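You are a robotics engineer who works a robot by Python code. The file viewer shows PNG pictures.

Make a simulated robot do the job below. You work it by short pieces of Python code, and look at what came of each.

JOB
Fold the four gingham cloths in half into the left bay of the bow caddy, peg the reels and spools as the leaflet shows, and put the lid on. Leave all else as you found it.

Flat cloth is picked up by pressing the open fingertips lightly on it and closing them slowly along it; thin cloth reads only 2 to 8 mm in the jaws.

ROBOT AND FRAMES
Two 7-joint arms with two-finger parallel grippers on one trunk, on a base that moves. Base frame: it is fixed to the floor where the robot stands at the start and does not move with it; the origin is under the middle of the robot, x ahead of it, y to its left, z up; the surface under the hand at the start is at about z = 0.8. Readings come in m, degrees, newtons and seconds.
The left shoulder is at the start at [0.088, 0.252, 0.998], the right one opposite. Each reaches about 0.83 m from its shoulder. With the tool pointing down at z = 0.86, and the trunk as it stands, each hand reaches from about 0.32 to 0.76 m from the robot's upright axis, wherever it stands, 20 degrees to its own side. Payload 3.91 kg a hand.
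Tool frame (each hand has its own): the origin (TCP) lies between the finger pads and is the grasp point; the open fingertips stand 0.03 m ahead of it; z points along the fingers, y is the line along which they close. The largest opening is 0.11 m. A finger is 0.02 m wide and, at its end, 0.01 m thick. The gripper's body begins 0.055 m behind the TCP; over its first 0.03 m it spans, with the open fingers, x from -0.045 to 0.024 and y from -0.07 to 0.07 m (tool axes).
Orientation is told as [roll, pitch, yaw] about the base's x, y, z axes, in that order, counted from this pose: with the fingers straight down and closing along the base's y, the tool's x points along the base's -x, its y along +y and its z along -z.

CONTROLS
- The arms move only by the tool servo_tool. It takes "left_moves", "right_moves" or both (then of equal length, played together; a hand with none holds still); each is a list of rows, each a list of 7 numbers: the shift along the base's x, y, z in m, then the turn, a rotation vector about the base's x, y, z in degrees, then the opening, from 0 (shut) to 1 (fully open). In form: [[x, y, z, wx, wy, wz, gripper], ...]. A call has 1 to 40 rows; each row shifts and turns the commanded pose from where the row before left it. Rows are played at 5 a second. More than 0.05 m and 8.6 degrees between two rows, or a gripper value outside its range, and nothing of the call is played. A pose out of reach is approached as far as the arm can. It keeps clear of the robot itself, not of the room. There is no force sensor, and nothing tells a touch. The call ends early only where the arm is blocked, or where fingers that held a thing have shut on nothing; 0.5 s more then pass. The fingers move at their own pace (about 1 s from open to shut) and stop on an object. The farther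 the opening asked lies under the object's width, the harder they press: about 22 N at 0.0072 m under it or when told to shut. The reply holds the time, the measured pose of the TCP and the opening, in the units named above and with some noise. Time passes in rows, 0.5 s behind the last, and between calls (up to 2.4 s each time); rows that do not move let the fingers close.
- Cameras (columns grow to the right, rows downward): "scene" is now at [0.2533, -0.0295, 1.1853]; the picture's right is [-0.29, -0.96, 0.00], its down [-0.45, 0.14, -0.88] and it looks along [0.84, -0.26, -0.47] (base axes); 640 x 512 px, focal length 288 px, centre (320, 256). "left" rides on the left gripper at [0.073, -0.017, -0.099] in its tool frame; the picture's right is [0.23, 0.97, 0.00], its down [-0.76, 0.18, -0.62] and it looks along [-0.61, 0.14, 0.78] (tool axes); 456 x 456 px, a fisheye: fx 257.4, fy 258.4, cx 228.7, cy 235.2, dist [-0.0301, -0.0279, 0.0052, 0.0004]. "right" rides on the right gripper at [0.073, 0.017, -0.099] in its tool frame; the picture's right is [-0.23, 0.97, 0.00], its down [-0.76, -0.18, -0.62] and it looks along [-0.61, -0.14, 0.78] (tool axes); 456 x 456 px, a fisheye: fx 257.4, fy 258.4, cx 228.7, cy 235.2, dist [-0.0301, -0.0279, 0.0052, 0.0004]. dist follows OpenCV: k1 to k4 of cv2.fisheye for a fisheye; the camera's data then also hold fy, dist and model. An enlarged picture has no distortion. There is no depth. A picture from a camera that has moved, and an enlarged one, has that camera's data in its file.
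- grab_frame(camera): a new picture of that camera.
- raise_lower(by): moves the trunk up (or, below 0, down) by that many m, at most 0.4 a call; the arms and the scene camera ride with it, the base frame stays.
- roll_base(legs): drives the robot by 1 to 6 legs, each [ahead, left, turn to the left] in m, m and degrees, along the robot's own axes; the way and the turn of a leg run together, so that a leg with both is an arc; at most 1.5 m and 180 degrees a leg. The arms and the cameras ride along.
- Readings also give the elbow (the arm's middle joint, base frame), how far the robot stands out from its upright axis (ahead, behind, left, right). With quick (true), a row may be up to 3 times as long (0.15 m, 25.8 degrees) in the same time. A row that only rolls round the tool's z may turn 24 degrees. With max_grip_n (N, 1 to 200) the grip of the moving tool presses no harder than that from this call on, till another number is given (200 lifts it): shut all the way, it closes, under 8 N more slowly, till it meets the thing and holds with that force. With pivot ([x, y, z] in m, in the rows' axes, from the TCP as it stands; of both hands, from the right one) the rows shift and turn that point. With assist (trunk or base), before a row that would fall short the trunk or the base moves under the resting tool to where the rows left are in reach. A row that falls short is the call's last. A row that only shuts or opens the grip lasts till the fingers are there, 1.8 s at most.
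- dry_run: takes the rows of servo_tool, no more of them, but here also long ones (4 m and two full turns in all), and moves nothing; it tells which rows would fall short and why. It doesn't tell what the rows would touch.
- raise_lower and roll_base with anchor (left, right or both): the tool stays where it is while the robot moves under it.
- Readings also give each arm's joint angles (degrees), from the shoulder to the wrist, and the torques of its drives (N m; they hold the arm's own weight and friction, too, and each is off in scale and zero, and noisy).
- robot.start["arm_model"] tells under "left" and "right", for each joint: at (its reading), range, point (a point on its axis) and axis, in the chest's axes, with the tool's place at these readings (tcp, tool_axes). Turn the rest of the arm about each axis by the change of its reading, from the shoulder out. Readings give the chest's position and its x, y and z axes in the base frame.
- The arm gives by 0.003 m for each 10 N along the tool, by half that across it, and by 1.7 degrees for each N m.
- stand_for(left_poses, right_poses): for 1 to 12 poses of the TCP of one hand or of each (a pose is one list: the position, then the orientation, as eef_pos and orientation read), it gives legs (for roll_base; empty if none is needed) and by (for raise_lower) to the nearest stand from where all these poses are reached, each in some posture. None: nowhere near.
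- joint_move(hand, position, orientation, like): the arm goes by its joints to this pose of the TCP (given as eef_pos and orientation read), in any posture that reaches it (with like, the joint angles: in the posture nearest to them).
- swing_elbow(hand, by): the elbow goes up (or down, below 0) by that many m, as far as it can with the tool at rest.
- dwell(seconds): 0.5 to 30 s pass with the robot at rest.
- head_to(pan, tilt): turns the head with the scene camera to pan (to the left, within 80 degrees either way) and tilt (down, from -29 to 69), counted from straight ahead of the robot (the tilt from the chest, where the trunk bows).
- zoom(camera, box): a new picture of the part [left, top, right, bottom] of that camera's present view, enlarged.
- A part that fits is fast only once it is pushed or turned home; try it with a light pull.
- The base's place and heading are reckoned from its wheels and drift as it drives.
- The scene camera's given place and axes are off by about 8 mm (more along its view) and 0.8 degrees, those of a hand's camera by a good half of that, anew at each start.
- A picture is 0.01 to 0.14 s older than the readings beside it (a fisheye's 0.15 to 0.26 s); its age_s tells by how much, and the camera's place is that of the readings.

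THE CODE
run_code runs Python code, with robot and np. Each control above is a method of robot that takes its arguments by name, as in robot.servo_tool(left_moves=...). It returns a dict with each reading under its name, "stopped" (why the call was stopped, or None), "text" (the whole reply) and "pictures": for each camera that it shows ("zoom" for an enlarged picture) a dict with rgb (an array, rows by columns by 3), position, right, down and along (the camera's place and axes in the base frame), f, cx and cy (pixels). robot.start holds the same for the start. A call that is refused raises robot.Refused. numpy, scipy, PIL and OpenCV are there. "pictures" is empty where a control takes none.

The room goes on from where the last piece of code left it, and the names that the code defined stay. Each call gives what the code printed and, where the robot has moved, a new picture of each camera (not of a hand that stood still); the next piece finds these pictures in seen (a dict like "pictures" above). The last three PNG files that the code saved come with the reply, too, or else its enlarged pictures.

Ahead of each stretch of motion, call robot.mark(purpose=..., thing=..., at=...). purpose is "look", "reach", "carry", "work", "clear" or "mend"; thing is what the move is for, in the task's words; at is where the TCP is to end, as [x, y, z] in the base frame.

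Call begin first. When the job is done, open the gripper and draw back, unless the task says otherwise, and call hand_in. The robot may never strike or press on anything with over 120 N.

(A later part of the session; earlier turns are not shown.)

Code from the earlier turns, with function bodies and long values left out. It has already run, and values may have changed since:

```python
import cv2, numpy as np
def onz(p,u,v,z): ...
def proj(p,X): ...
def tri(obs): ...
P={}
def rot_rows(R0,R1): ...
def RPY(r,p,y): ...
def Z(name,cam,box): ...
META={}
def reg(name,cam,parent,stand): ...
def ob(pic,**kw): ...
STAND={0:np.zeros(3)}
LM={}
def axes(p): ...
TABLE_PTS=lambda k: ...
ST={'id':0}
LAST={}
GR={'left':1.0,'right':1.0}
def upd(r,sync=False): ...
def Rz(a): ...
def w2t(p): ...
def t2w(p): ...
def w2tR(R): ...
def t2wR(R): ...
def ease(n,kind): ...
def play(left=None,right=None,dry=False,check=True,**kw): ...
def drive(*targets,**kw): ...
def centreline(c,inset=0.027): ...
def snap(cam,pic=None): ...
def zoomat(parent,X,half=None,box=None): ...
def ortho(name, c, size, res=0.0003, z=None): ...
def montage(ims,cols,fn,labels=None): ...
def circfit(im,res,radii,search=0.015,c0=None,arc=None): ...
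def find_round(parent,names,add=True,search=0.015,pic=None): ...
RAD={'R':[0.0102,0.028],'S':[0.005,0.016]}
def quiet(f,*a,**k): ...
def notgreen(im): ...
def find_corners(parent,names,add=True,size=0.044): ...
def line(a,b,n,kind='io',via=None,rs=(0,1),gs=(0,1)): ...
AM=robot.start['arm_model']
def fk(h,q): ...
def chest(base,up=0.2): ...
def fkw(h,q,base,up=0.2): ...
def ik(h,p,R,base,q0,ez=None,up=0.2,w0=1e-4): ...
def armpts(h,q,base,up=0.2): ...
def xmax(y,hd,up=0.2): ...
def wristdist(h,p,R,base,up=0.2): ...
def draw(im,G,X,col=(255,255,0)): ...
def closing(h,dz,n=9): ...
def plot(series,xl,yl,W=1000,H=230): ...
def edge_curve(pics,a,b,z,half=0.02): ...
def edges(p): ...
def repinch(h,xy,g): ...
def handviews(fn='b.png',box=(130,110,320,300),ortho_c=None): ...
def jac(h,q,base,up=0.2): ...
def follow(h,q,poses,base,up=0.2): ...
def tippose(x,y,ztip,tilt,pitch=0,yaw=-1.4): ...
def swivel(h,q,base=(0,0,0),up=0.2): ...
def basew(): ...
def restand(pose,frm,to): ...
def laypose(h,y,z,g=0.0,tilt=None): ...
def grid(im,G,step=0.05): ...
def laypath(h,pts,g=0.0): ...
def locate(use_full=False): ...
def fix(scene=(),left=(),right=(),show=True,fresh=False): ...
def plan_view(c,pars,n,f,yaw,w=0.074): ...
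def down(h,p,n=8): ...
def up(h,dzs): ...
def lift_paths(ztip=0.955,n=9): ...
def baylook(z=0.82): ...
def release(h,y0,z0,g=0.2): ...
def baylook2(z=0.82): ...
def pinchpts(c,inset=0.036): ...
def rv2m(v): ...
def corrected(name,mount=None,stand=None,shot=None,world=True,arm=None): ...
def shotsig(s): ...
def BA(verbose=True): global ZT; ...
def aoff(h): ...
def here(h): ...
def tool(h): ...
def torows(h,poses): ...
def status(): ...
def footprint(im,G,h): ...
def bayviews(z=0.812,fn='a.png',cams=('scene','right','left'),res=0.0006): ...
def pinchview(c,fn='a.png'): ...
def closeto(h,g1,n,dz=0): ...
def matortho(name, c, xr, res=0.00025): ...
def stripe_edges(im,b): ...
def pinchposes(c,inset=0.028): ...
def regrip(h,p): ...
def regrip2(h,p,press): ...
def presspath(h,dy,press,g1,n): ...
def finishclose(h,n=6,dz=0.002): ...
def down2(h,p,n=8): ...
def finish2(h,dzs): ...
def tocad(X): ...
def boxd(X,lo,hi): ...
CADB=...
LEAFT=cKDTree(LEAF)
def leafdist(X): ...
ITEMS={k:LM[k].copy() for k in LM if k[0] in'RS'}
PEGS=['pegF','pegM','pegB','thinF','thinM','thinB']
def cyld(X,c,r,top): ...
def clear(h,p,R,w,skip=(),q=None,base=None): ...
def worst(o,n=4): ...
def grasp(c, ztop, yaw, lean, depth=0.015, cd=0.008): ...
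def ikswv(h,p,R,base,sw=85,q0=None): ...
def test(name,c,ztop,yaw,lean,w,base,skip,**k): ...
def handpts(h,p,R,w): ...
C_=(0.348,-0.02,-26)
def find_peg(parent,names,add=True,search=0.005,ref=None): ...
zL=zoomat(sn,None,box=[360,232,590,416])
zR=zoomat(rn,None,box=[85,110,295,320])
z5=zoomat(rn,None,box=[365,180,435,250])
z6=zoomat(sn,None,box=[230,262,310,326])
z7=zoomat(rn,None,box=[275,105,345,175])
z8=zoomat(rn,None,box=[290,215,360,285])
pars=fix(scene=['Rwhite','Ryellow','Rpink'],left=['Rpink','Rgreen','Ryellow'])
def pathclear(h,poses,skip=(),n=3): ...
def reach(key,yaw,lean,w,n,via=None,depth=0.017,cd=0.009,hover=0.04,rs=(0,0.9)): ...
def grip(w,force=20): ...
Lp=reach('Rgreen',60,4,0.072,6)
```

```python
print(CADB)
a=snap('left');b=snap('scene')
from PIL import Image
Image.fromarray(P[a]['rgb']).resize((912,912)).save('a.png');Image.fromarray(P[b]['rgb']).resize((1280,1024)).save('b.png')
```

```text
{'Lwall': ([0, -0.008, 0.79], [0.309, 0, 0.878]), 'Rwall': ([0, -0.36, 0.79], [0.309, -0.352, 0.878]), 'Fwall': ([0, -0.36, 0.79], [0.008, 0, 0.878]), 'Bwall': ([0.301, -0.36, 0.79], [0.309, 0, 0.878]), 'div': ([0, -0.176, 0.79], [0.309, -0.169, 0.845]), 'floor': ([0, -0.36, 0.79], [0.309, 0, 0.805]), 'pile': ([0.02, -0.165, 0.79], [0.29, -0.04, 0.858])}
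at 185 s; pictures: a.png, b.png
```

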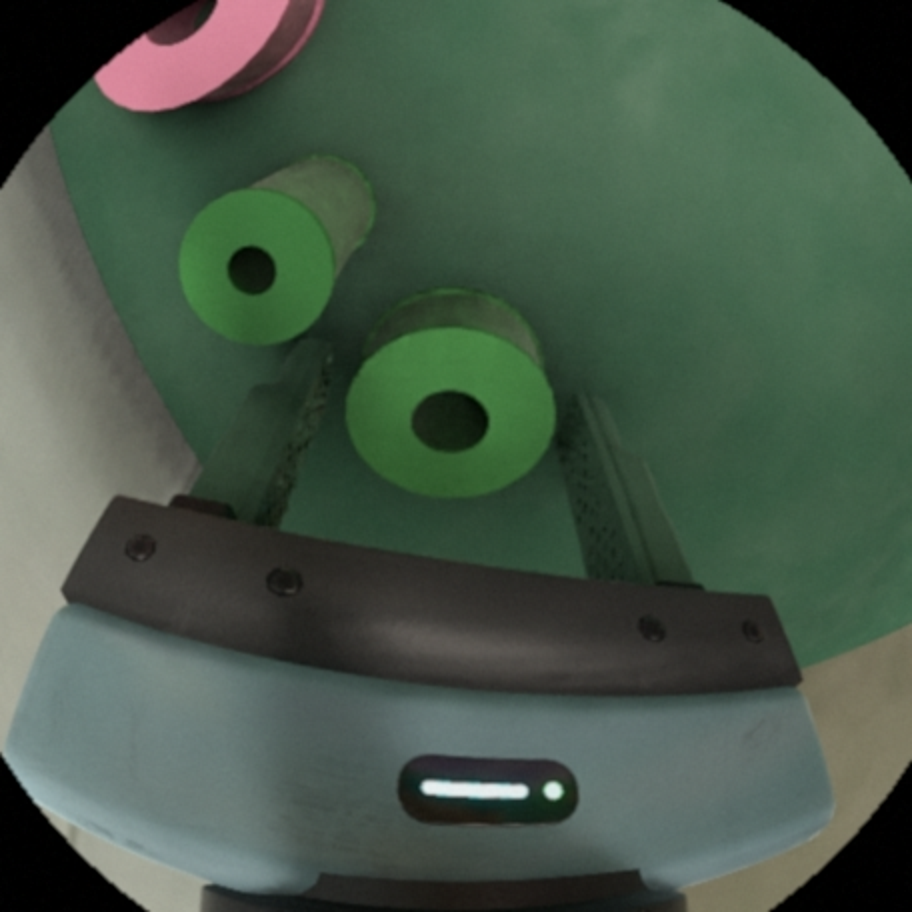

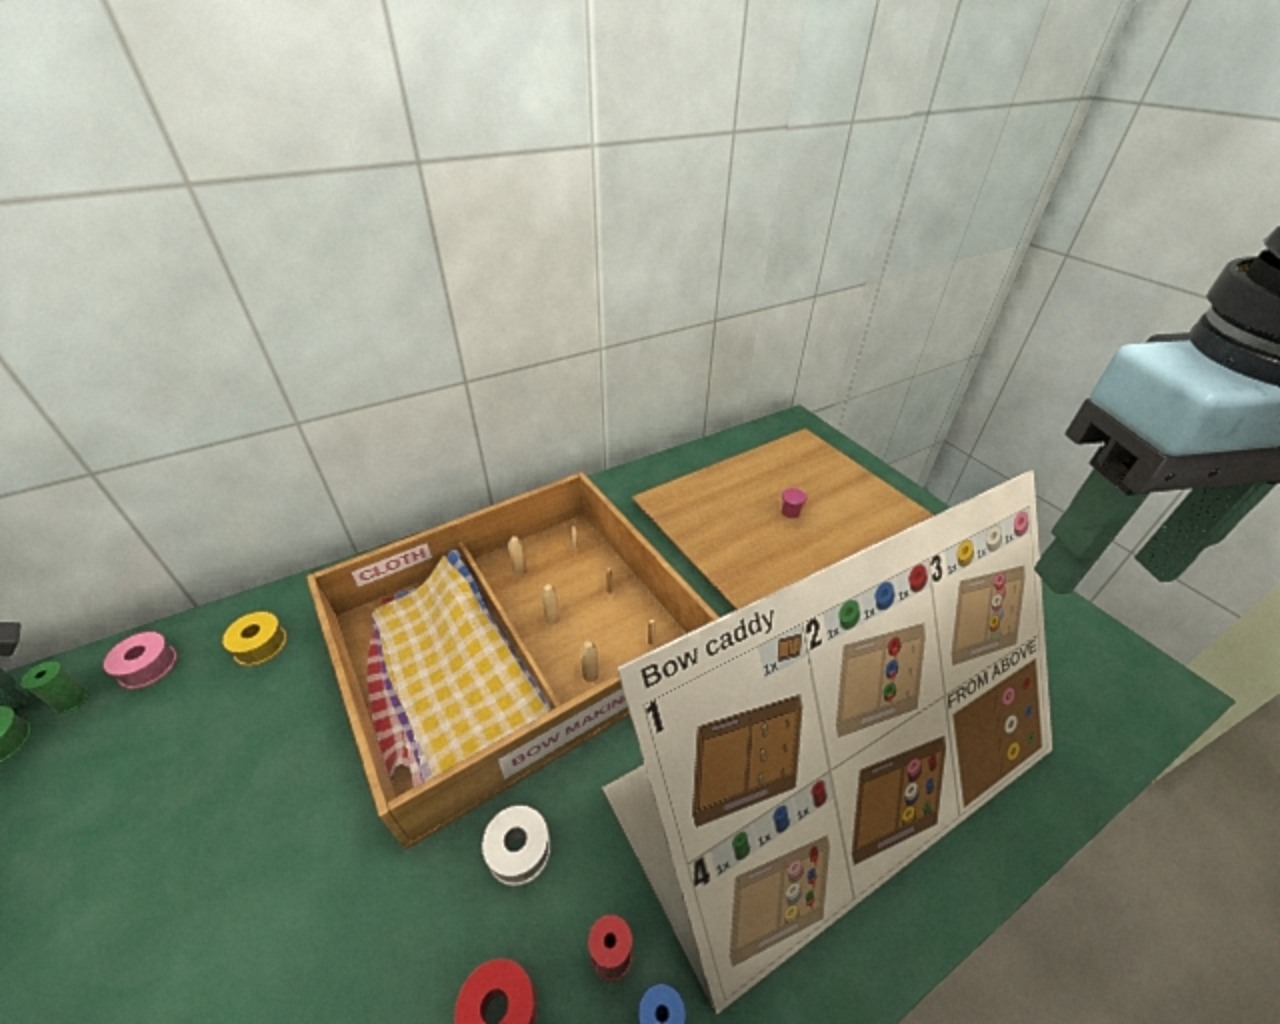

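```python
r=grip(0.056,20);print(r['text'][:600]);status()
```

```text
time_s: 185.5
left_eef_pos: [1.0861, 0.2689, 0.8366]
left_orientation: [-0.1, -3.9, 60.0]
left_width: 0.0546
left_joint angles: [88.0, 50.3, -84.1, 40.0, -94.5, 71.6, -103.6]
left_joint torques: [17.59, 3.98, 5.92, 1.12, 0.16, -0.2, 0.06]
left_elbow: [0.788, 0.306, 1.118]
right_eef_pos: [0.5126, -0.4493, 1.1646]
right_orientation: [0.2, 0.1, -26.0]
right_width: 0.0542
right_joint angles: [145.3, 68.6, -100.5, 125.7, 114.3, -100.9, 58.2]
right_joint torques: [12.58, -6.67, 9.45, -4.44, -0.01, -0.05, 0.14]
right_elbow: [0.245, -0.586, 1.2839]
left joints allow a turn about the tool's z of: [60.0
left w [1.0993 0.2707 0.8366] ori [-0.1, -3.9, 60.0] err [0.0004 0.0003 0.0001] wid 0.0546 elbow [0.8013 0.304  1.118 ] 
   q [88.0, 50.3, -84.1, 40.0, -94.5, 71.6, -103.6] tq [17.59, 3.98, 5.92, 1.12, 0.16, -0.2, 0.06]
right w [ 0.5281 -0.4516  1.1646] ori [0.2, 0.1, -26.0] err [ 0.0008 -0.0003 -0.0002] wid 0.0542 elbow [ 0.2586 -0.5882  1.2839] 
   q [145.3, 68.6, -100.5, 125.7, 114.3, -100.9, 58.2] tq [12.58, -6.67, 9.45, -4.44, -0.01, -0.05, 0.14]
t 185.5 base [  0.35   -0.02  -26.086] chest z 1.2074
at 186 s; pictures: scene, left
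```

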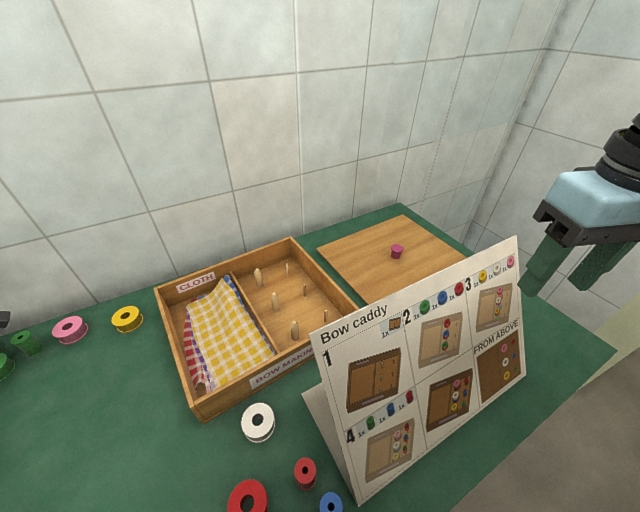

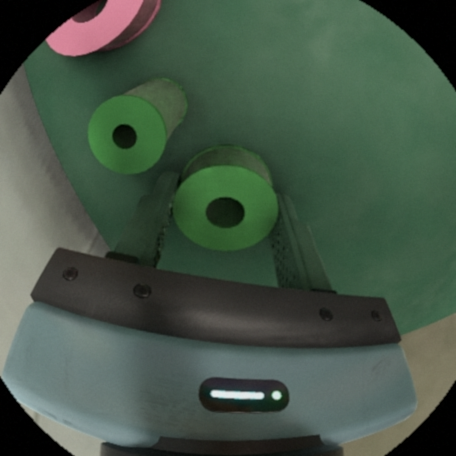

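```python
HELD={}
def toolR(h): return t2wR(RPY(*LAST[h+'_orientation']))
def inhand(kind,X=None,h='left',show=True):
    # the top face's centre of the held part, in the hand's own axes
    if X is None: X=tool(h)+toolR(h).apply(HELD['off'])
    par=snap(h);zn=zoomat(par,X,half=(70 if kind=='R' else 55));res=0.0002
    im,G=ortho(zn,X,0.08 if kind=='R' else 0.05,res);r,c,rad,sc=circfit(im,res,RAD[kind],0.006)
    Y=np.array(X)+[(im.shape[0]//2-r)*res,(im.shape[1]//2-c)*res,0]
    cam=corrected(zn)['position'];s=RAD[kind][1]/rad[1]
    print('centre',np.round(Y,4),'moved',np.round(Y-X,4),'rad',rad,'by scale',np.round(cam+(Y-cam)*s,4),'score',round(sc,2))
    im=im.copy()
    for x in rad: cv2.circle(im,(int(c*16),int(r*16)),int(x/res*16),(255,255,0),1,cv2.LINE_AA,4)
    if show: montage([im,cv2.resize(P[zn]['rgb'],im.shape[:2])],2,'ih.png')
    off=toolR(h).inv().apply(Y-tool(h));print('off',np.round(off,4));return off,par
HELD['off'],par=inhand('R',ITEMS['Rgreen'])
HELD['R']=here('left')[1]
print(toolR('left').as_euler('xyz',degrees=True))
```

```text
centre [1.0996 0.2718 0.8235] moved [-0.0001  0.0002  0.    ] rad [0.0103 0.0279] by scale [1.0996 0.272  0.8233] score 4.74
off [ 0.0003  0.0003 -0.0131]
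[-0.1    -3.9    60.0142]
at 186 s; pictures: ih.png
```

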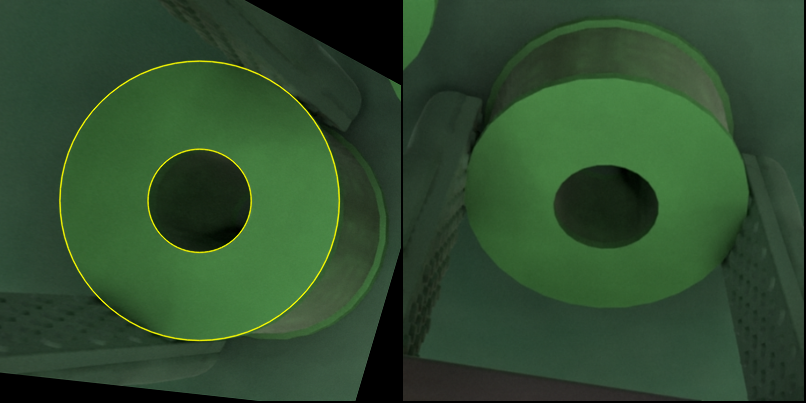

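```python
HT={'R':0.027,'S':0.05}
def over(peg,ztop,yaw,lean,g=None):
    R=Rz(np.radians(yaw))*RPY(0,-lean,0)
    return (np.r_[LM[peg][:2],ztop]-R.apply(HELD['off']),R,GR['left'] if g is None else g)
def steps(path,h='left'):
    m=np.array(torows(h,path)[0]);return np.round(np.linalg.norm(m[:,:3],axis=1),3),np.round(np.linalg.norm(m[:,3:6],axis=1),1)
def partclear(path,kind,skip=()):
    o={}
    a=np.linspace(0,2*np.pi,16,endpoint=False);rr=RAD[kind][1]
    for p,R,g in path:
        c=p+R.apply(HELD['off']);X=np.array([c+[rr*np.cos(t),rr*np.sin(t),dz] for t in a for dz in(0,-HT[kind])]+[c+[0,0,-HT[kind]]])
        C=tocad(X);d={k:boxd(C,*b).min() for k,b in CADB.items()};d['leaf']=LEAFT.query(X)[0].min()
        for k,cc in ITEMS.items():
            if k not in skip: d[k]=cyld(X,cc,RAD[k[0]][1],cc[2]).min()
        for k in PEGS:
            if k not in skip: d[k]=cyld(X,LM[k],0.009 if k[0]=='p' else 0.004,LM[k][2]).min()
        for k,v in d.items(): o[k]=min(o.get(k,9),v)
    return worst(o,4)
a=here('left');b=over('pegF',0.865+0.022+0.027,-45,4)
path=line(a,b,21,'io',via=[a[0]+[0,0,0.13],a[0]+[-0.02,-0.03,0.17],b[0]+[0.03,0.08,0.06],b[0]+[0,0,0.05]],rs=(0.08,0.95))
print(np.round([p[0] for p in path],3));print(steps(path))
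print(pathclear('left',path,['Rgreen'],5));print(partclear(path,'R',['Rgreen']))
print(play(path,dry=True)[:400])
e=over('pegF',0.832,-45,4);print(worst(clear('left',e[0],e[1],0.064,['pegF','Rgreen']),6))
```

```text
[[ 1.099  0.27   0.852]
 [ 1.098  0.268  0.873]
 [ 1.095  0.263  0.897]
 [ 1.087  0.249  0.921]
 [ 1.074  0.226  0.941]
 [ 1.058  0.196  0.955]
 [ 1.04   0.163  0.966]
 [ 1.021  0.126  0.973]
 [ 1.001  0.088  0.977]
 [ 0.98   0.048  0.98 ]
 [ 0.959  0.008  0.982]
 [ 0.939 -0.032  0.982]
 [ 0.919 -0.071  0.981]
 [ 0.9   -0.108  0.98 ]
 [ 0.882 -0.143  0.977]
 [ 0.866 -0.176  0.973]
 [ 0.852 -0.205  0.969]
 [ 0.839 -0.231  0.962]
 [ 0.829 -0.252  0.954]
 [ 0.823 -0.267  0.942]
 [ 0.821 -0.271  0.927]]
(array([0.016, 0.02 , 0.025, 0.029, 0.033, 0.037, 0.04 , 0.042, 0.044, 0.045, 0.045, 0.045, 0.044, 0.042, 0.04 , 0.037, 0.033, 0.029, 0.025, 0.02 , 0.016]), array([0. , 0. , 0.8, 5. , 5.7, 6.3, 6.8, 7.2, 7.5, 7.6, 7.7, 7.6, 7.5, 7.2, 6.8, 6.3, 5.7, 5. , 4.3, 0.2, 0. ]))
({'Sgreen': 0.017, 'table': 0.026, 'Fwall': 0.031, 'pegF': 0.035, 'leaf': 0.049}, array([  99.,    6.,  -90.,   72., -102.,   83., -132.]))
{'Sgreen': 0.018, 'pegF': 0.022, 'Fwall': 0.027, 'pile': 0.045}
every row is in reach
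{'div': 0.009, 'floor': 0.009, 'Fwall': 0.01, 'table': 0.019, 'pile': 0.019, 'pegM': 0.043}
at 186 s; pictures: scene
```

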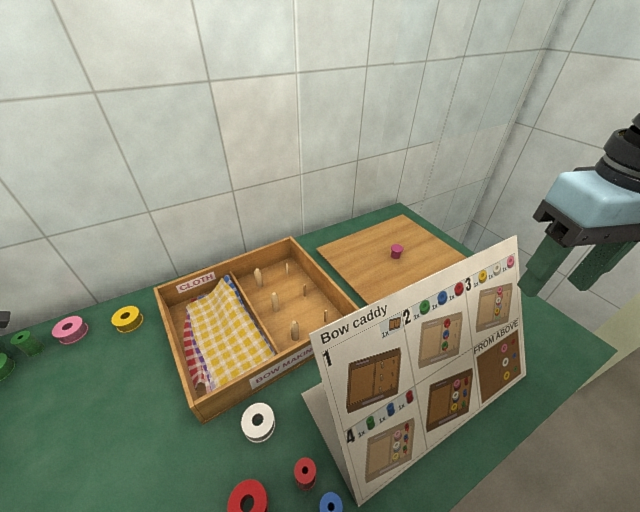

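```python
robot.mark(purpose='carry',thing='green reel',at=[float(x) for x in e[0]])
r=play(path);del ITEMS['Rgreen'];status()
print('armleaf',leafdist(armpts('left',LAST['left_joint angles'],basew())[:24]))
```

```text
left w [ 0.8214 -0.2716  0.9271] ori [0.1, -3.8, -45.0] err [ 0.0004 -0.0003  0.    ] wid 0.0542 elbow [0.7944 0.0401 1.143 ] 
   q [99.2, 4.7, -89.8, 70.4, -102.1, 83.5, -132.6] tq [19.92, -1.32, 9.85, 2.15, 0.0, -0.33, 0.14]
right w [ 0.5282 -0.4516  1.1647] ori [0.2, 0.1, -26.0] err [ 0.0009 -0.0003 -0.0001] wid 0.0542 elbow [ 0.2586 -0.5882  1.2839] 
   q [145.3, 68.6, -100.6, 125.7, 114.3, -100.9, 58.2] tq [12.43, -6.02, 9.42, -4.42, -0.06, 0.0, 0.11]
t 190.2 base [  0.35   -0.02  -26.086] chest z 1.2079
armleaf 0.15308943645700274
at 190 s; pictures: scene, left
```

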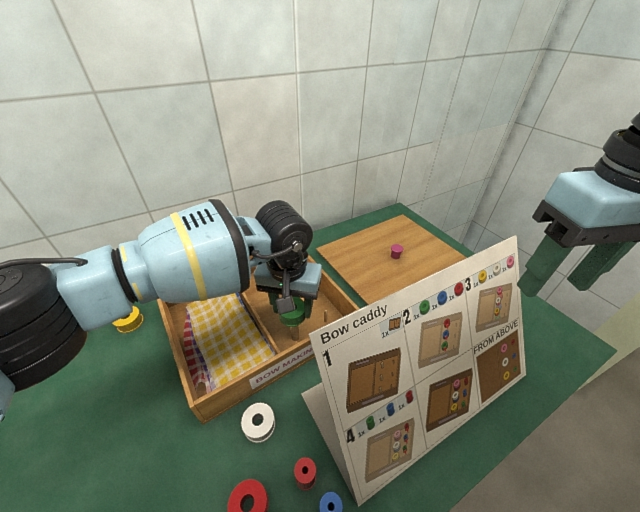

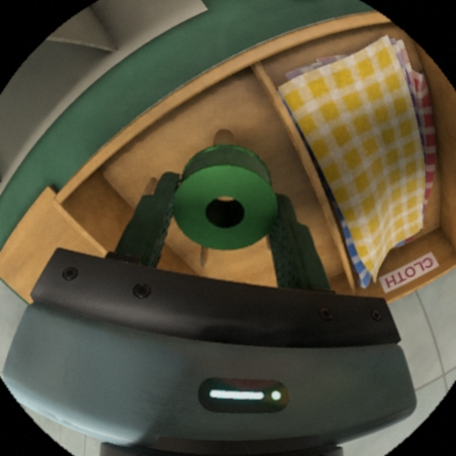

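```python
def circ3(c,r,n=48): a=np.linspace(0,2*np.pi,n);return np.array(c)+np.c_[r*np.cos(a),r*np.sin(a),0*a]
def overlay(zn,polys,col=(0,255,255),gain=True):
    im=P[zn]['rgb'].copy()
    if gain: im=cv2.convertScaleAbs(im,alpha=230/np.percentile(im,99))
    q=corrected(zn)
    for X in polys: cv2.polylines(im,[np.round(proj(q,X)*16).astype(np.int32)],False,col,1,cv2.LINE_AA,4)
    return im
def pegpolys(k):
    c=LM[k];r,rt=(0.0085,0.0043) if k[0]=='p' else (0.0036,0.0019)
    return [circ3(np.r_[c[:2],0.805],r),circ3(c,rt)]
def partpolys(kind):
    c=tool('left')+toolR('left').apply(HELD['off']);return [circ3(c,RAD[kind][1]),circ3(c,RAD[kind][0]),circ3(c-[0,0,HT[kind]],RAD[kind][1])]
def lineup(peg,kind,others=()):
    off,par=inhand(kind,show=False);print('slip',np.round(off-HELD['off'],4));HELD['off']=off
    ims=[overlay(zoomat(par,np.r_[LM[peg][:2],0.81],half=38),pegpolys(peg)+partpolys(kind))]
    for k in others: ims.append(overlay(zoomat(par,LM[k]-[0,0,0.02],half=38),pegpolys(k)))
    sp=snap('scene');ims.append(overlay(zoomat(sp,LM[peg]+[0,0,0.01],half=50),pegpolys(peg)+partpolys(kind)))
    montage(ims,2,'lu.png');return par,sp
par,sp=lineup('pegF','R',['thinF','thinM'])
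```

```text
centre [ 0.8222 -0.2718  0.914 ] moved [-0.0003  0.0003  0.    ] rad [0.0103 0.0278] by scale [ 0.8226 -0.2721  0.9134] score 5.03
off [-0.0001  0.0004 -0.0131]
slip [-0.0004  0.      0.    ]
at 190 s; pictures: lu.png
```

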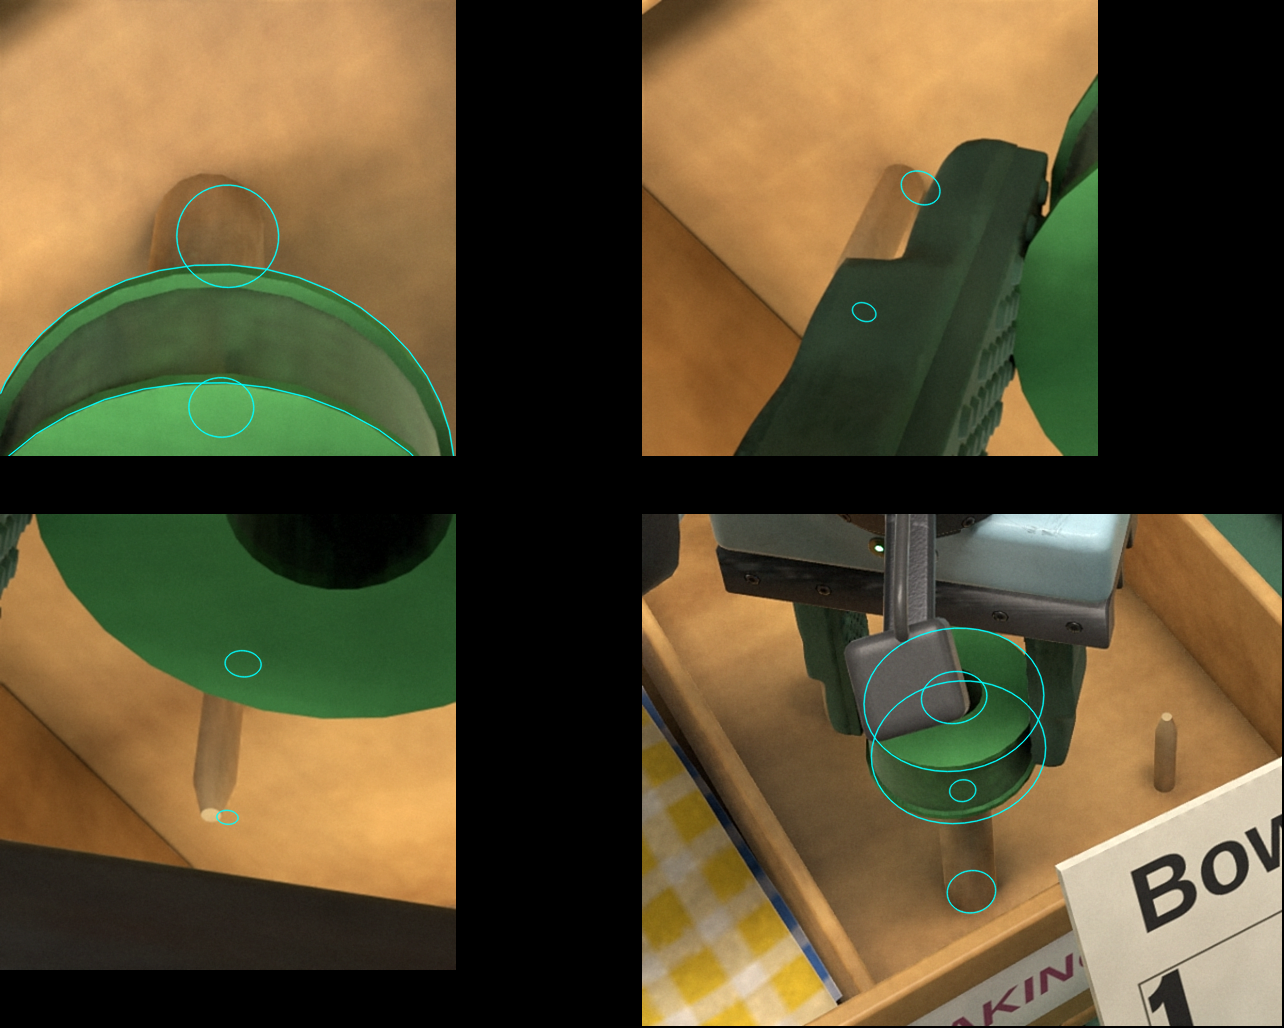

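```python
zs=[k for k in P if META.get(k,{}).get('parent')==par];print(zs)
z1,z2,z3=zs[-3:]
print('pegF foot',onz(corrected(z1),206,225,0.805)-np.r_[LM['pegF'][:2],0.805])
print('thinF foot',onz(corrected(z2),258,181,0.805)-np.r_[LM['thinF'][:2],0.805])
print('thinM tip',onz(corrected(z3),210,301,LM['thinM'][2])-LM['thinM'])
I,L=find_peg(par,['thinM'],add=False)
im1,G=ortho(z1,np.r_[LM['pegF'][:2],0.805],0.04,0.0001);im1=cv2.convertScaleAbs(im1,alpha=1.4)
cv2.circle(im1,(200,200),85,(0,255,255),1,cv2.LINE_AA)
I2,L2=find_peg(sp,['thinF'],add=False)
montage([im1]+I+I2,3,'m.png')
```

```text
['400left', 'z401', 'z402', 'z403', 'z404']
pegF foot [-0.0036 -0.0019  0.    ]
thinF foot [-0.003  -0.0023  0.    ]
thinM tip [-0.002  -0.0023  0.    ]
400left thinM off [-0.002  -0.0021] 96
405scene thinF off [0.0003 0.0002] 138
at 190 s; pictures: m.png
```

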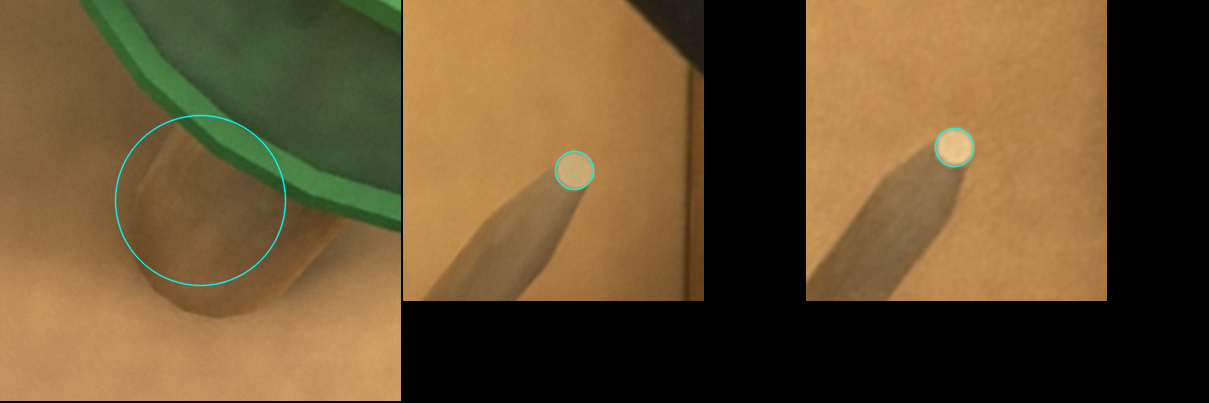

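```python
def down(peg,ztop,corr,n=7,early=0.015):
    p,R,g=here('left');q=np.r_[LM[peg][:2]+np.array(corr),ztop]-R.apply(HELD['off']);out=[]
    D=p[2]-q[2]
    for s in ease(n,'io'):
        u=min(1,s*D/early);out.append((np.r_[p[:2]+(q[:2]-p[:2])*u,p[2]-s*D],R,g))
    return out
path=down('pegF',0.832,(-0.0024,-0.0022),8);print(np.round([p[0] for p in path],4))
r=play(path);status()
```

```text
[[ 0.8202 -0.2723  0.9211]
 [ 0.8189 -0.2739  0.9117]
 [ 0.8189 -0.2739  0.8996]
 [ 0.8189 -0.2739  0.8861]
 [ 0.8189 -0.2739  0.8726]
 [ 0.8189 -0.2739  0.8605]
 [ 0.8189 -0.2739  0.851 ]
 [ 0.8189 -0.2739  0.8451]]
left w [ 0.8196 -0.2738  0.8476] ori [-0.1, -4.0, -44.9] err [0.0007 0.     0.0025] wid 0.0542 elbow [0.7783 0.0319 1.103 ] 
   q [92.5, 2.2, -93.6, 63.6, -106.2, 76.0, -135.0] tq [18.07, -1.94, 7.55, 2.75, 0.06, -0.52, 0.18]
right w [ 0.5278 -0.4513  1.1647] ori [0.2, 0.1, -26.0] err [ 0.0005  0.     -0.0001] wid 0.0542 elbow [ 0.2586 -0.5882  1.2839] 
   q [145.2, 68.6, -100.6, 125.7, 114.2, -100.8, 58.2] tq [12.07, -6.6, 9.35, -4.33, -0.05, 0.01, 0.15]
t 192.2 base [  0.35   -0.02  -26.086] chest z 1.2082
at 192 s; pictures: scene, left
```

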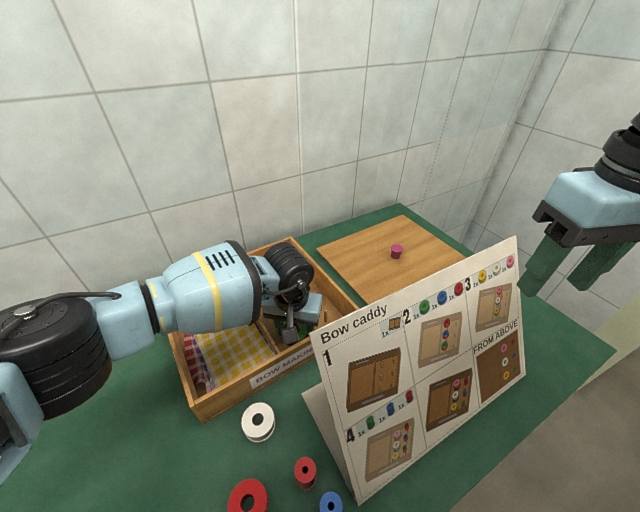

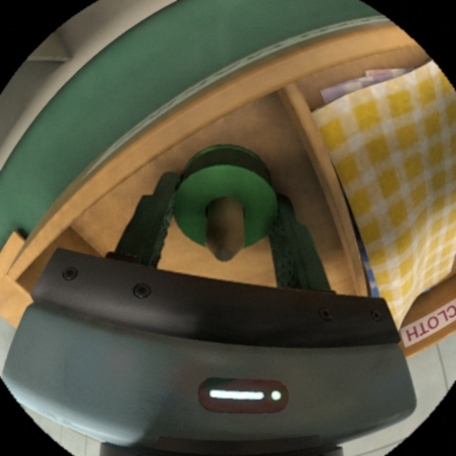

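```python
print(np.array(AM['left']['range']).T)
def tpose(p,R):
    e=(Rz(-STAND[ST['id']][2])*R).as_euler('xyz',degrees=True);return [float(x) for x in np.r_[w2t(p),e]]
def legto(legs):
    x,y,h=basew()
    for a,l,t in legs:
        dth=np.radians(t);d=np.array([a,l,0.])
        if abs(dth)>1e-3: d=Rz(dth/2).apply(d)*np.sin(dth/2)/(dth/2)
        d=Rz(np.radians(h)).apply(d);x+=d[0];y+=d[1];h+=t
    return np.round([x,y,h],3)
for lean in(0,8,16):
  for keys in([('Rblue',0)],[('Rred',0)],[('Rblue',0),('pegM',-40)],[('Rred',0),('pegB',-40)],[('Rblue',0),('pegM',-40),('Rred',0),('pegB',-40)]):
    ps=[tpose(*grasp(LM[k],0.823 if k[0]=='R' else 0.832,y,lean)) for k,y in keys]
    r=robot.stand_for(left_poses=ps)
    print(lean,[k for k,y in keys],r.get('legs'),r.get('by'),None if r.get('legs') is None else legto(r['legs']))
```

```text
[[ -66.  -23. -147.    2. -164. -115. -172.]
 [ 170.  147.  147.  144.  164.  115.  172.]]
0 ['Rblue'] [] 0.0 [  0.35   -0.02  -26.086]
0 ['Rred'] [] 0.0 [  0.35   -0.02  -26.086]
0 ['Rblue', 'pegM'] [[0.15, -0.375, 0.0]] 0.0 [  0.32   -0.423 -26.086]
0 ['Rred', 'pegB'] [[0.225, -0.375, 0.0]] 0.0 [  0.387  -0.455 -26.086]
0 ['Rblue', 'pegM', 'Rred', 'pegB'] [[0.225, -0.375, 0.0]] 0.0 [  0.387  -0.455 -26.086]
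8 ['Rblue'] [] 0.0 [  0.35   -0.02  -26.086]
8 ['Rred'] [] 0.0 [  0.35   -0.02  -26.086]
8 ['Rblue', 'pegM'] [[0.15, -0.375, 0.0]] 0.0 [  0.32   -0.423 -26.086]
8 ['Rred', 'pegB'] [[0.225, -0.375, 0.0]] 0.0 [  0.387  -0.455 -26.086]
8 ['Rblue', 'pegM', 'Rred', 'pegB'] [[0.225, -0.375, 0.0]] 0.0 [  0.387  -0.455 -26.086]
16 ['Rblue'] [[-0.075, 0.0, 0.0]] 0.0 [  0.283   0.013 -26.086]
16 ['Rred'] [] 0.0 [  0.35   -0.02  -26.086]
16 ['Rblue', 'pegM'] [[0.075, -0.375, 0.0]] 0.0 [  0.253  -0.39  -26.086]
16 ['Rred', 'pegB'] [[0.225, -0.375, 0.0]] 0.0 [  0.387  -0.455 -26.086]
16 ['Rblue', 'pegM', 'Rred', 'pegB'] [[0.225, -0.375, 0.0]] 0.0 [  0.387  -0.455 -26.086]
at 192 s; pictures: scene
```

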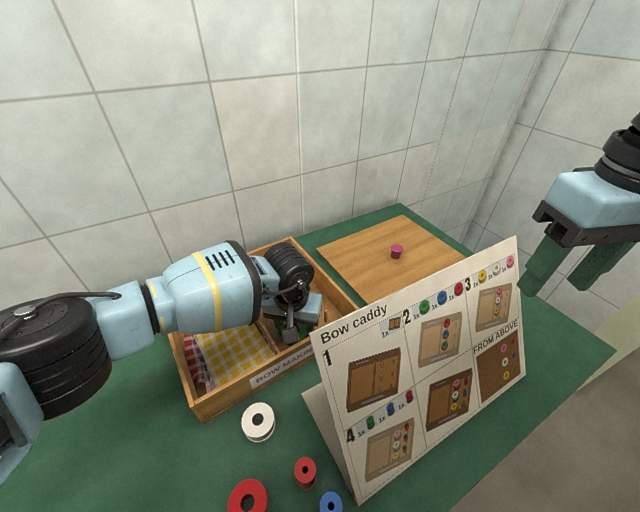

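```python
def dr(poses,h='left'):
    rows=torows(h,poses)[0];t=robot.dry_run(**{h+'_moves':rows})['text'];return t
a=here('left');top=(a[0]+[0,0,0.11],a[1],0.6)
for key,peg in(('Rblue','pegM'),('Rred','pegB')):
  for lean in(0,8):
    for yaw in(-90,-60,-30,0,30):
        p,R=grasp(LM[key],0.823,yaw,lean,0.017,0.009)
        q,e=ikswv('left',p,R,basew())
        t=dr([top,(p+[0,0,0.1],R,0.6),(p,R,0.6)])
        print(key,lean,yaw,np.round(q),round(e,3),worst(clear('left',p,R,0.07,[key],q,basew()),2),t[:230].replace('\n',' '))
for peg in('pegM','pegB'):
  for lean in(0,4,8,12,16,20):
    p,R=grasp(LM[peg],0.834,-45,lean,0.017,0.009);q,e=ikswv('left',p,R,basew())
    print(peg,lean,round(wristdist('left',p,R,basew()),3),np.round(q),round(e,3),dr([top,(p+[0,0,0.1],R,0.6),(p,R,0.6)])[:160].replace('\n',' '))
```

```text
Rblue 0 -90 [  97.   12. -126.  141. -129.   77. -107.] 0.0 {'table': 0.01, 'Rred': 0.025} left hand would fall short: row 2, 3 (row 2: joint 4 at its end (1 is at the shoulder); short by 0.046 m and 5.0 degrees; another posture of the arm reaches the last pose; with assist the robot looks for a place from which the row
Rblue 0 -60 [  97.   12. -126.  141. -129.   77.  -77.] 0.0 {'table': 0.01, 'Rred': 0.048} left hand would fall short: row 2, 3 (row 2: joint 4 at its end (1 is at the shoulder); short by 0.045 m and 2.0 degrees; another posture of the arm reaches the last pose; with assist the robot looks for a place from which the row
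Rblue 0 -30 [  97.   12. -126.  141. -129.   77.  -47.] 0.0 {'table': 0.01, 'Rred': 0.065} left hand would fall short: row 2, 3 (row 2: joint 4 at its end (1 is at the shoulder); short by 0.045 m and 2.0 degrees; another posture of the arm reaches the last pose; with assist the robot looks for a place from which the row
Rblue 0 0 [  97.   12. -126.  141. -129.   77.  -17.] 0.0 {'table': 0.01, 'Rred': 0.045} left hand would fall short: row 2, 3 (row 2: joint 4 at its end (1 is at the shoulder); short by 0.045 m and 5.0 degrees; another posture of the arm reaches the last pose; with assist the robot looks for a place from which the row
Rblue 0 30 [  97.   12. -126.  141. -129.   77.   13.] 0.0 {'table': 0.01, 'Rred': 0.023} left hand would fall short: row 2, 3 (row 2: joint 4 at its end (1 is at the shoulder); short by 0.044 m and 8.0 degrees; another posture of the arm reaches the last pose; with assist the robot looks for a place from which the row
Rblue 8 -90 [  96.   15. -130.  144. -141.   76. -104.] 0.005 {'table': 0.009, 'Rred': 0.027} left hand would fall short: row 2, 3 (row 2: joint 4 at its end (1 is at the shoulder); short by 0.074 m and 9.0 degrees; the last pose is in reach with the trunk moved by 0.05 m; with assist the robot looks for a place from which
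Rblue 8 -60 [  97.   11. -131.  144. -140.   81.  -70.] 0.004 {'table': 0.009, 'Rred': 0.047} left hand would fall short: row 2, 3 (row 2: joint 4 at its end (1 is at the shoulder); short by 0.074 m and 3.0 degrees; no clear posture reaches the last pose from here; it does with the base 0.0 m ahead and 0.1 to the left; it 
Rblue 8 -30 [  97.    7. -130.  143. -137.   84.  -37.] 0.0 {'table': 0.009, 'Rred': 0.064} left hand would fall short: row 2, 3 (row 2: joint 4 at its end (1 is at the shoulder); short by 0.067 m and 3.0 degrees; no clear posture reaches the last pose from here; it does with the base -0.071 m ahead and 0.071 to the left
Rblue 8 0 [  97.    5. -129.  141. -131.   85.   -8.] 0.0 {'table': 0.009, 'Rred': 0.044} left hand would fall short: row 2, 3 (row 2: joint 4 at its end (1 is at the shoulder); short by 0.053 m and 6.0 degrees; another posture of the arm reaches the last pose; with assist the robot looks for a place from which the row
Rblue 8 30 [  97.    4. -127.  139. -125.   84.   19.] 0.0 {'table': 0.009, 'Rred': 0.025} left hand would fall short: row 2 (row 2: joint 4 at its end (1 is at the shoulder); short by 0.033 m and 6.0 degrees; another posture of the arm reaches the last pose; with assist the robot looks for a place from which the rows a
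Rred 0 -90 [  97.   22. -116.  129. -119.   75. -130.] 0.0 {'table': 0.01, 'Rblue': 0.025} every row is in reach
Rred 0 -60 [  97.   22. -116.  129. -119.   75. -100.] 0.0 {'table': 0.01, 'Sred': 0.042} every row is in reach
Rred 0 -30 [  97.   22. -116.  129. -119.   75.  -70.] 0.0 {'table': 0.01, 'Sred': 0.023} every row is in reach
Rred 0 0 [  97.   22. -116.  129. -119.   75.  -40.] 0.0 {'table': 0.01, 'Sred': 0.023} every row is in reach
Rred 0 30 [  97.   22. -116.  129. -119.   75.  -10.] 0.0 {'table': 0.01, 'Rblue': 0.023} every row is in reach
Rred 8 -90 [  96.   27. -118.  134. -129.   70. -128.] 0.0 {'table': 0.009, 'Rblue': 0.023} every row is in reach
Rred 8 -60 [  97.   23. -119.  134. -131.   75.  -94.] 0.0 {'table': 0.009, 'Sred': 0.043} every row is in reach
Rred 8 -30 [  97.   20. -119.  133. -129.   79.  -62.] 0.0 {'table': 0.009, 'Sred': 0.025} every row is in reach
Rred 8 0 [  97.   17. -118.  131. -125.   82.  -32.] 0.0 {'table': 0.009, 'Sred': 0.022} every row is in reach
Rred 8 30 [  98.   16. -117.  128. -119.   83.   -5.] 0.0 {'table': 0.009, 'Rblue': 0.021} every row is in reach
pegM 0 0.642 [  95.  -13. -100.   17.  -87.   75. -168.] 0.0 every row is in reach
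pegM 4 0.628 [  96.   -4. -100.   36.  -92.   70. -157.] 0.0 every row is in reach
pegM 8 0.614 [  97.    0. -100.   45.  -96.   67. -151.] 0.0 every row is in reach
pegM 12 0.601 [  97.    3. -101.   52. -100.   63. -146.] 0.0 every row is in reach
pegM 16 0.588 [  97.    6. -101.   58. -105.   60. -141.] 0.0 every row is in reach
pegM 20 0.576 [  96.    9. -101.   63. -110.   57. -136.] 0.0 every row is in reach
pegB 0 0.707 [  96.   -9.  -99.   16.  -90.   66. -172.] 0.049 left hand would fall short: row 2, 3 (row 2: joint 7 at its end (1 is at the shoulder); short by 0.065 m and 1.0 degrees; the last pose is in reach with the tru
pegB 4 0.693 [  96.   -8.  -99.   16.  -90.   64. -172.] 0.039 left hand would fall short: row 2, 3 (row 2: joint 7 at its end (1 is at the shoulder); short by 0.051 m and 0.0 degrees; the last pose is in reach with the tru
pegB 8 0.679 [  95.   -8.  -99.   16.  -90.   62. -172.] 0.029 left hand would fall short: row 2, 3 (row 2: joint 7 at its end (1 is at the shoulder); short by 0.034 m and 1.0 degrees; the last pose is in reach with the tru
pegB 12 0.666 [  95.   -8.  -99.   17.  -90.   59. -172.] 0.019 left hand would fall short: row 2, 3 (row 2: joint 7 at its end (1 is at the shoulder); short by 0.013 m and 0.0 degrees; the last pose is in reach with the tru
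pegB 16 0.653 [  95.   -7.  -99.   17.  -90.   56. -172.] 0.009 left hand would fall short: row 3 (row 3: joint 7 at its end (1 is at the shoulder); short by 0.06 m and 0.0 degrees; the last pose is in reach with the trunk m
pegB 20 0.641 [  94.   -6.  -99.   20.  -91.   54. -171.] 0.0 every row is in reach
at 192 s; pictures: scene
```

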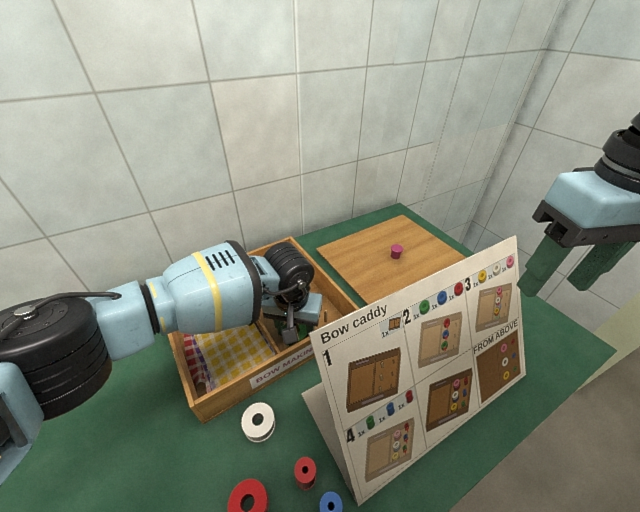

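```python
c,A=chest(basew(),0.2);print('shoulder',c+A@np.array(AM['left']['point'][1]))
for lean in(4,8,12):
    for yaw in(20,45,70,90):
        p,R=grasp(LM['Rblue'],0.823,yaw,lean,0.017,0.009)
        q,e=ikswv('left',p,R,basew());q2,e2=ikswv('left',p+[0,0,0.04],R,basew())
        t=dr([top,(p+[0.04,-0.04,0.08],R,0.6),(p+[0,0,0.04],R,0.6),(p,R,0.6)])
        print(lean,yaw,np.round(q),np.round(q2[3]),round(e2,3),worst(clear('left',p,R,0.07,['Rblue'],q,basew()),3),t[:130].replace('\n',' '))
for lean in(4,8,12):
  for yaw in(-50,-45,-40,-30):
    test('pegM',LM['pegM'],0.834,yaw,lean,0.064,basew(),['pegM'],depth=0.017,cd=0.009)
```

```text
shoulder [0.5003 0.1873 1.2005]
4 20 [  97.    8. -127.  141. -128.   81.    7.] 144.0 0.005 {'table': 0.01, 'Rred': 0.03, 'Sblue': 0.072} left hand would fall short: row 3 (row 3: joint 4 at its end (1 is at the shoulder); short by 0.01 m and 0.0 degrees; another post
4 45 [  97.    9. -126.  140. -125.   80.   30.] 144.0 0.001 {'table': 0.01, 'Rred': 0.02, 'Sred': 0.076} every row is in reach
4 70 [  97.   10. -125.  139. -124.   79.   53.] 144.0 0.0 {'table': 0.01, 'Rred': 0.019, 'Sblue': 0.077} every row is in reach
4 90 [  97.   11. -125.  139. -123.   78.   72.] 143.0 0.0 {'table': 0.01, 'Rred': 0.024, 'Sblue': 0.077} every row is in reach
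8 20 [  97.    4. -127.  140. -126.   85.   10.] 144.0 0.002 {'table': 0.009, 'Rred': 0.03, 'Sblue': 0.07} every row is in reach
8 45 [  97.    5. -126.  138. -122.   83.   32.] 143.0 0.0 {'table': 0.009, 'Rred': 0.021, 'Sblue': 0.073} every row is in reach
8 70 [  98.    7. -124.  137. -119.   81.   53.] 141.0 0.0 {'table': 0.009, 'Rred': 0.018, 'Sblue': 0.069} every row is in reach
8 90 [  98.    9. -124.  136. -117.   79.   70.] 141.0 0.0 {'table': 0.009, 'Rred': 0.023, 'Sblue': 0.067} every row is in reach
12 20 [  97.    0. -128.  139. -125.   88.   13.] 143.0 0.0 {'table': 0.008, 'Rred': 0.03, 'Sblue': 0.068} every row is in reach
12 45 [  97.    2. -126.  136. -119.   86.   33.] 141.0 0.0 {'table': 0.008, 'Rred': 0.021, 'Sblue': 0.068} every row is in reach
12 70 [  97.    5. -124.  134. -114.   83.   52.] 139.0 0.0 {'table': 0.008, 'Rred': 0.018, 'Sblue': 0.06} every row is in reach
12 90 [  97.    8. -123.  134. -112.   80.   68.] 138.0 0.0 {'table': 0.008, 'Rred': 0.022, 'Sblue': 0.058} every row is in reach
pegM yaw -50 lean 4 d 0.628 e 0.0 [  96.   -4. -100.   36.  -91.   70. -163.] {'div': 0.011, 'floor': 0.011, 'table': 0.021, 'pile': 0.021}
pegM yaw -45 lean 4 d 0.628 e 0.0 [  96.   -4. -100.   36.  -92.   70. -157.] {'div': 0.009, 'floor': 0.011, 'pile': 0.019, 'table': 0.021}
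pegM yaw -40 lean 4 d 0.628 e 0.0 [  96.   -5. -100.   35.  -92.   71. -152.] {'div': 0.007, 'floor': 0.011, 'pile': 0.017, 'table': 0.021}
pegM yaw -30 lean 4 d 0.629 e 0.0 [  96.   -5. -100.   35.  -93.   71. -142.] {'div': 0.004, 'floor': 0.011, 'pile': 0.014, 'table': 0.021}
pegM yaw -50 lean 8 d 0.614 e 0.0 [  97.    0. -100.   45.  -95.   66. -157.] {'div': 0.01, 'floor': 0.011, 'pile': 0.019, 'table': 0.02}
pegM yaw -45 lean 8 d 0.614 e 0.0 [  97.    0. -100.   45.  -96.   67. -151.] {'div': 0.007, 'floor': 0.011, 'pile': 0.017, 'table': 0.02}
pegM yaw -40 lean 8 d 0.614 e 0.0 [  97.   -0. -101.   45.  -96.   67. -146.] {'div': 0.006, 'floor': 0.011, 'pile': 0.015, 'table': 0.02}
pegM yaw -30 lean 8 d 0.615 e 0.0 [  97.   -1. -101.   44.  -98.   68. -135.] {'div': 0.003, 'floor': 0.011, 'pile': 0.013, 'table': 0.02}
pegM yaw -50 lean 12 d 0.601 e 0.0 [  97.    4. -101.   52.  -99.   63. -152.] {'div': 0.008, 'floor': 0.01, 'pile': 0.017, 'table': 0.019}
pegM yaw -45 lean 12 d 0.601 e 0.0 [  97.    3. -101.   52. -100.   63. -146.] {'div': 0.006, 'floor': 0.01, 'pile': 0.015, 'table': 0.019}
pegM yaw -40 lean 12 d 0.601 e 0.0 [  97.    3. -101.   52. -101.   64. -140.] {'div': 0.005, 'floor': 0.01, 'pile': 0.014, 'table': 0.019}
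pegM yaw -30 lean 12 d 0.603 e 0.0 [  97.    2. -101.   51. -103.   65. -129.] {'div': 0.002, 'floor': 0.01, 'pile': 0.012, 'table': 0.019}
at 192 s; pictures: scene
```

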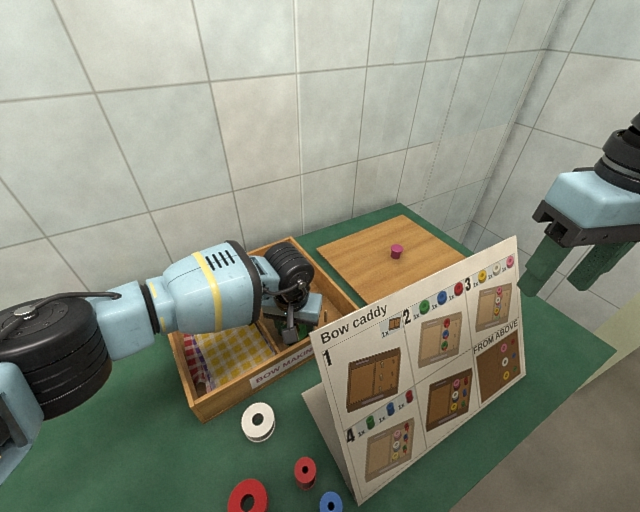

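```python
def release(w):
    p,R,g=here('left');return [(p,R,w/0.11)]
def planreach(start,key,yaw,lean,w,n,via,rs=(0.15,0.95),gs=(0.2,0.7),hover=0.04,depth=0.017,cd=0.009,kind='io'):
    c=ITEMS[key];p,R=grasp(c,c[2],yaw,lean,depth,cd);G.update(key=key,yaw=yaw,lean=lean,depth=depth,cd=cd,p=p,R=R)
    return line(start,(p+[0,0,hover],R,w/0.11),n,kind,via=via,rs=rs,gs=gs)
G={}
rel=release(0.064);s=rel[0];lift=[(s[0]+[0,0,d],s[1],s[2]) for d in(0.01,0.028,0.052)]
path=planreach(lift[-1],'Rblue',45,8,0.075,16,[np.array([0.819,-0.274,0.97]),np.array([0.83,-0.15,0.97]),np.array([0.78,0.0,0.96]),np.array([0.60,-0.03,0.92])],rs=(0.1,0.98),kind='out')
print(np.round([p[0] for p in path],3));print(steps(rel+lift+path))
print(pathclear('left',rel+lift+path,['Rblue','pegF'],6));print(play(rel+lift+path,dry=True)[:300])
```

```text
[[ 0.819 -0.257  0.932]
 [ 0.816 -0.221  0.949]
 [ 0.808 -0.182  0.956]
 [ 0.794 -0.146  0.957]
 [ 0.775 -0.114  0.955]
 [ 0.751 -0.086  0.951]
 [ 0.724 -0.065  0.944]
 [ 0.696 -0.049  0.937]
 [ 0.668 -0.038  0.929]
 [ 0.641 -0.031  0.921]
 [ 0.616 -0.026  0.913]
 [ 0.593 -0.024  0.905]
 [ 0.573 -0.022  0.897]
 [ 0.556 -0.021  0.889]
 [ 0.541 -0.02   0.882]
 [ 0.529 -0.019  0.876]]
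(array([0.   , 0.01 , 0.018, 0.024, 0.039, 0.04 , 0.04 , 0.039, 0.038, 0.036, 0.035, 0.033, 0.031, 0.029, 0.027, 0.024, 0.022, 0.019, 0.016, 0.013]), array([0. , 0. , 0. , 0. , 0. , 6.9, 8.4, 8.2, 8. , 7.7, 7.4, 7. , 6.6, 6.1, 5.7, 5.1, 4.6, 4. , 3.4, 0.8]))
({'Fwall': 0.008, 'floor': 0.009, 'div': 0.012, 'table': 0.019, 'pile': 0.022, 'Rred': 0.032}, array([  73.,   16., -101.,  143., -126.,  113.,   17.]))
every row is in reach
at 192 s; pictures: scene
```

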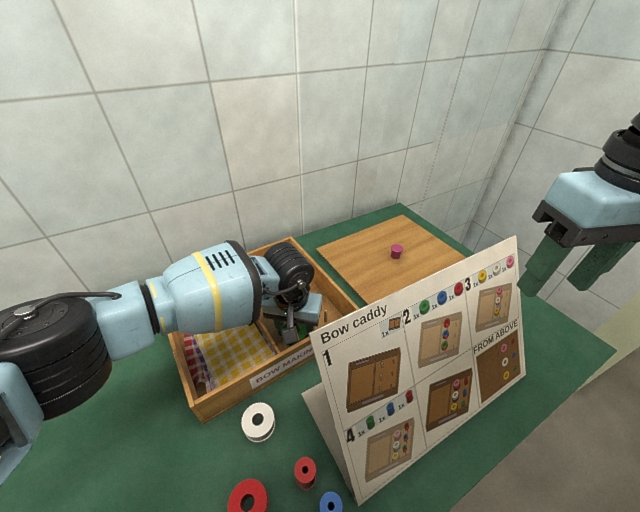

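```python
def letgo(thing,w,dz=0.08):
    rel=release(w);s=rel[0];lift=[(s[0]+[0,0,dz*d],s[1],s[2]) for d in(0.14,0.42,0.75,1.0)]
    robot.mark(purpose='clear',thing=thing,at=[float(x) for x in lift[-1][0]]);return play(rel+lift)
def leafclear(path):
    qs=follow('left',LAST['left_joint angles'],path,basew());o=[clear('left',p,R,g*0.11,(),q,basew()) for (p,R,g),q in zip(path,qs)]
    return round(min(a['leaf'] for a in o),3),round(min(a['armleaf'] for a in o),3)
print(leafclear(path))
letgo('green reel',0.064,0.08)
path=planreach(here('left'),'Rblue',45,8,0.075,16,[np.array([0.825,-0.24,0.96]),np.array([0.83,-0.13,0.96]),np.array([0.77,0.0,0.96]),np.array([0.60,-0.03,0.92])],rs=(0.02,0.99))
print(steps(path),pathclear('left',path,['Rblue'],5),leafclear(path));print(play(path,dry=True)[:200])
```

```text
(np.float64(0.045), np.float64(0.093))
(array([0.014, 0.02 , 0.025, 0.029, 0.033, 0.036, 0.038, 0.039, 0.039, 0.038, 0.036, 0.033, 0.029, 0.025, 0.02 , 0.014]), array([1. , 3.9, 4.9, 5.8, 6.5, 7.1, 7.5, 7.8, 7.8, 7.5, 7.1, 6.5, 5.8, 4.9, 3.9, 1.9])) ({'Fwall': 0.03, 'Rred': 0.032, 'Lwall': 0.042, 'pegF': 0.043, 'leaf': 0.045}, array([  73.,   16., -101.,  143., -126.,  113.,   17.])) (np.float64(0.045), np.float64(0.094))
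every row is in reach
at 194 s; pictures: scene, left
```

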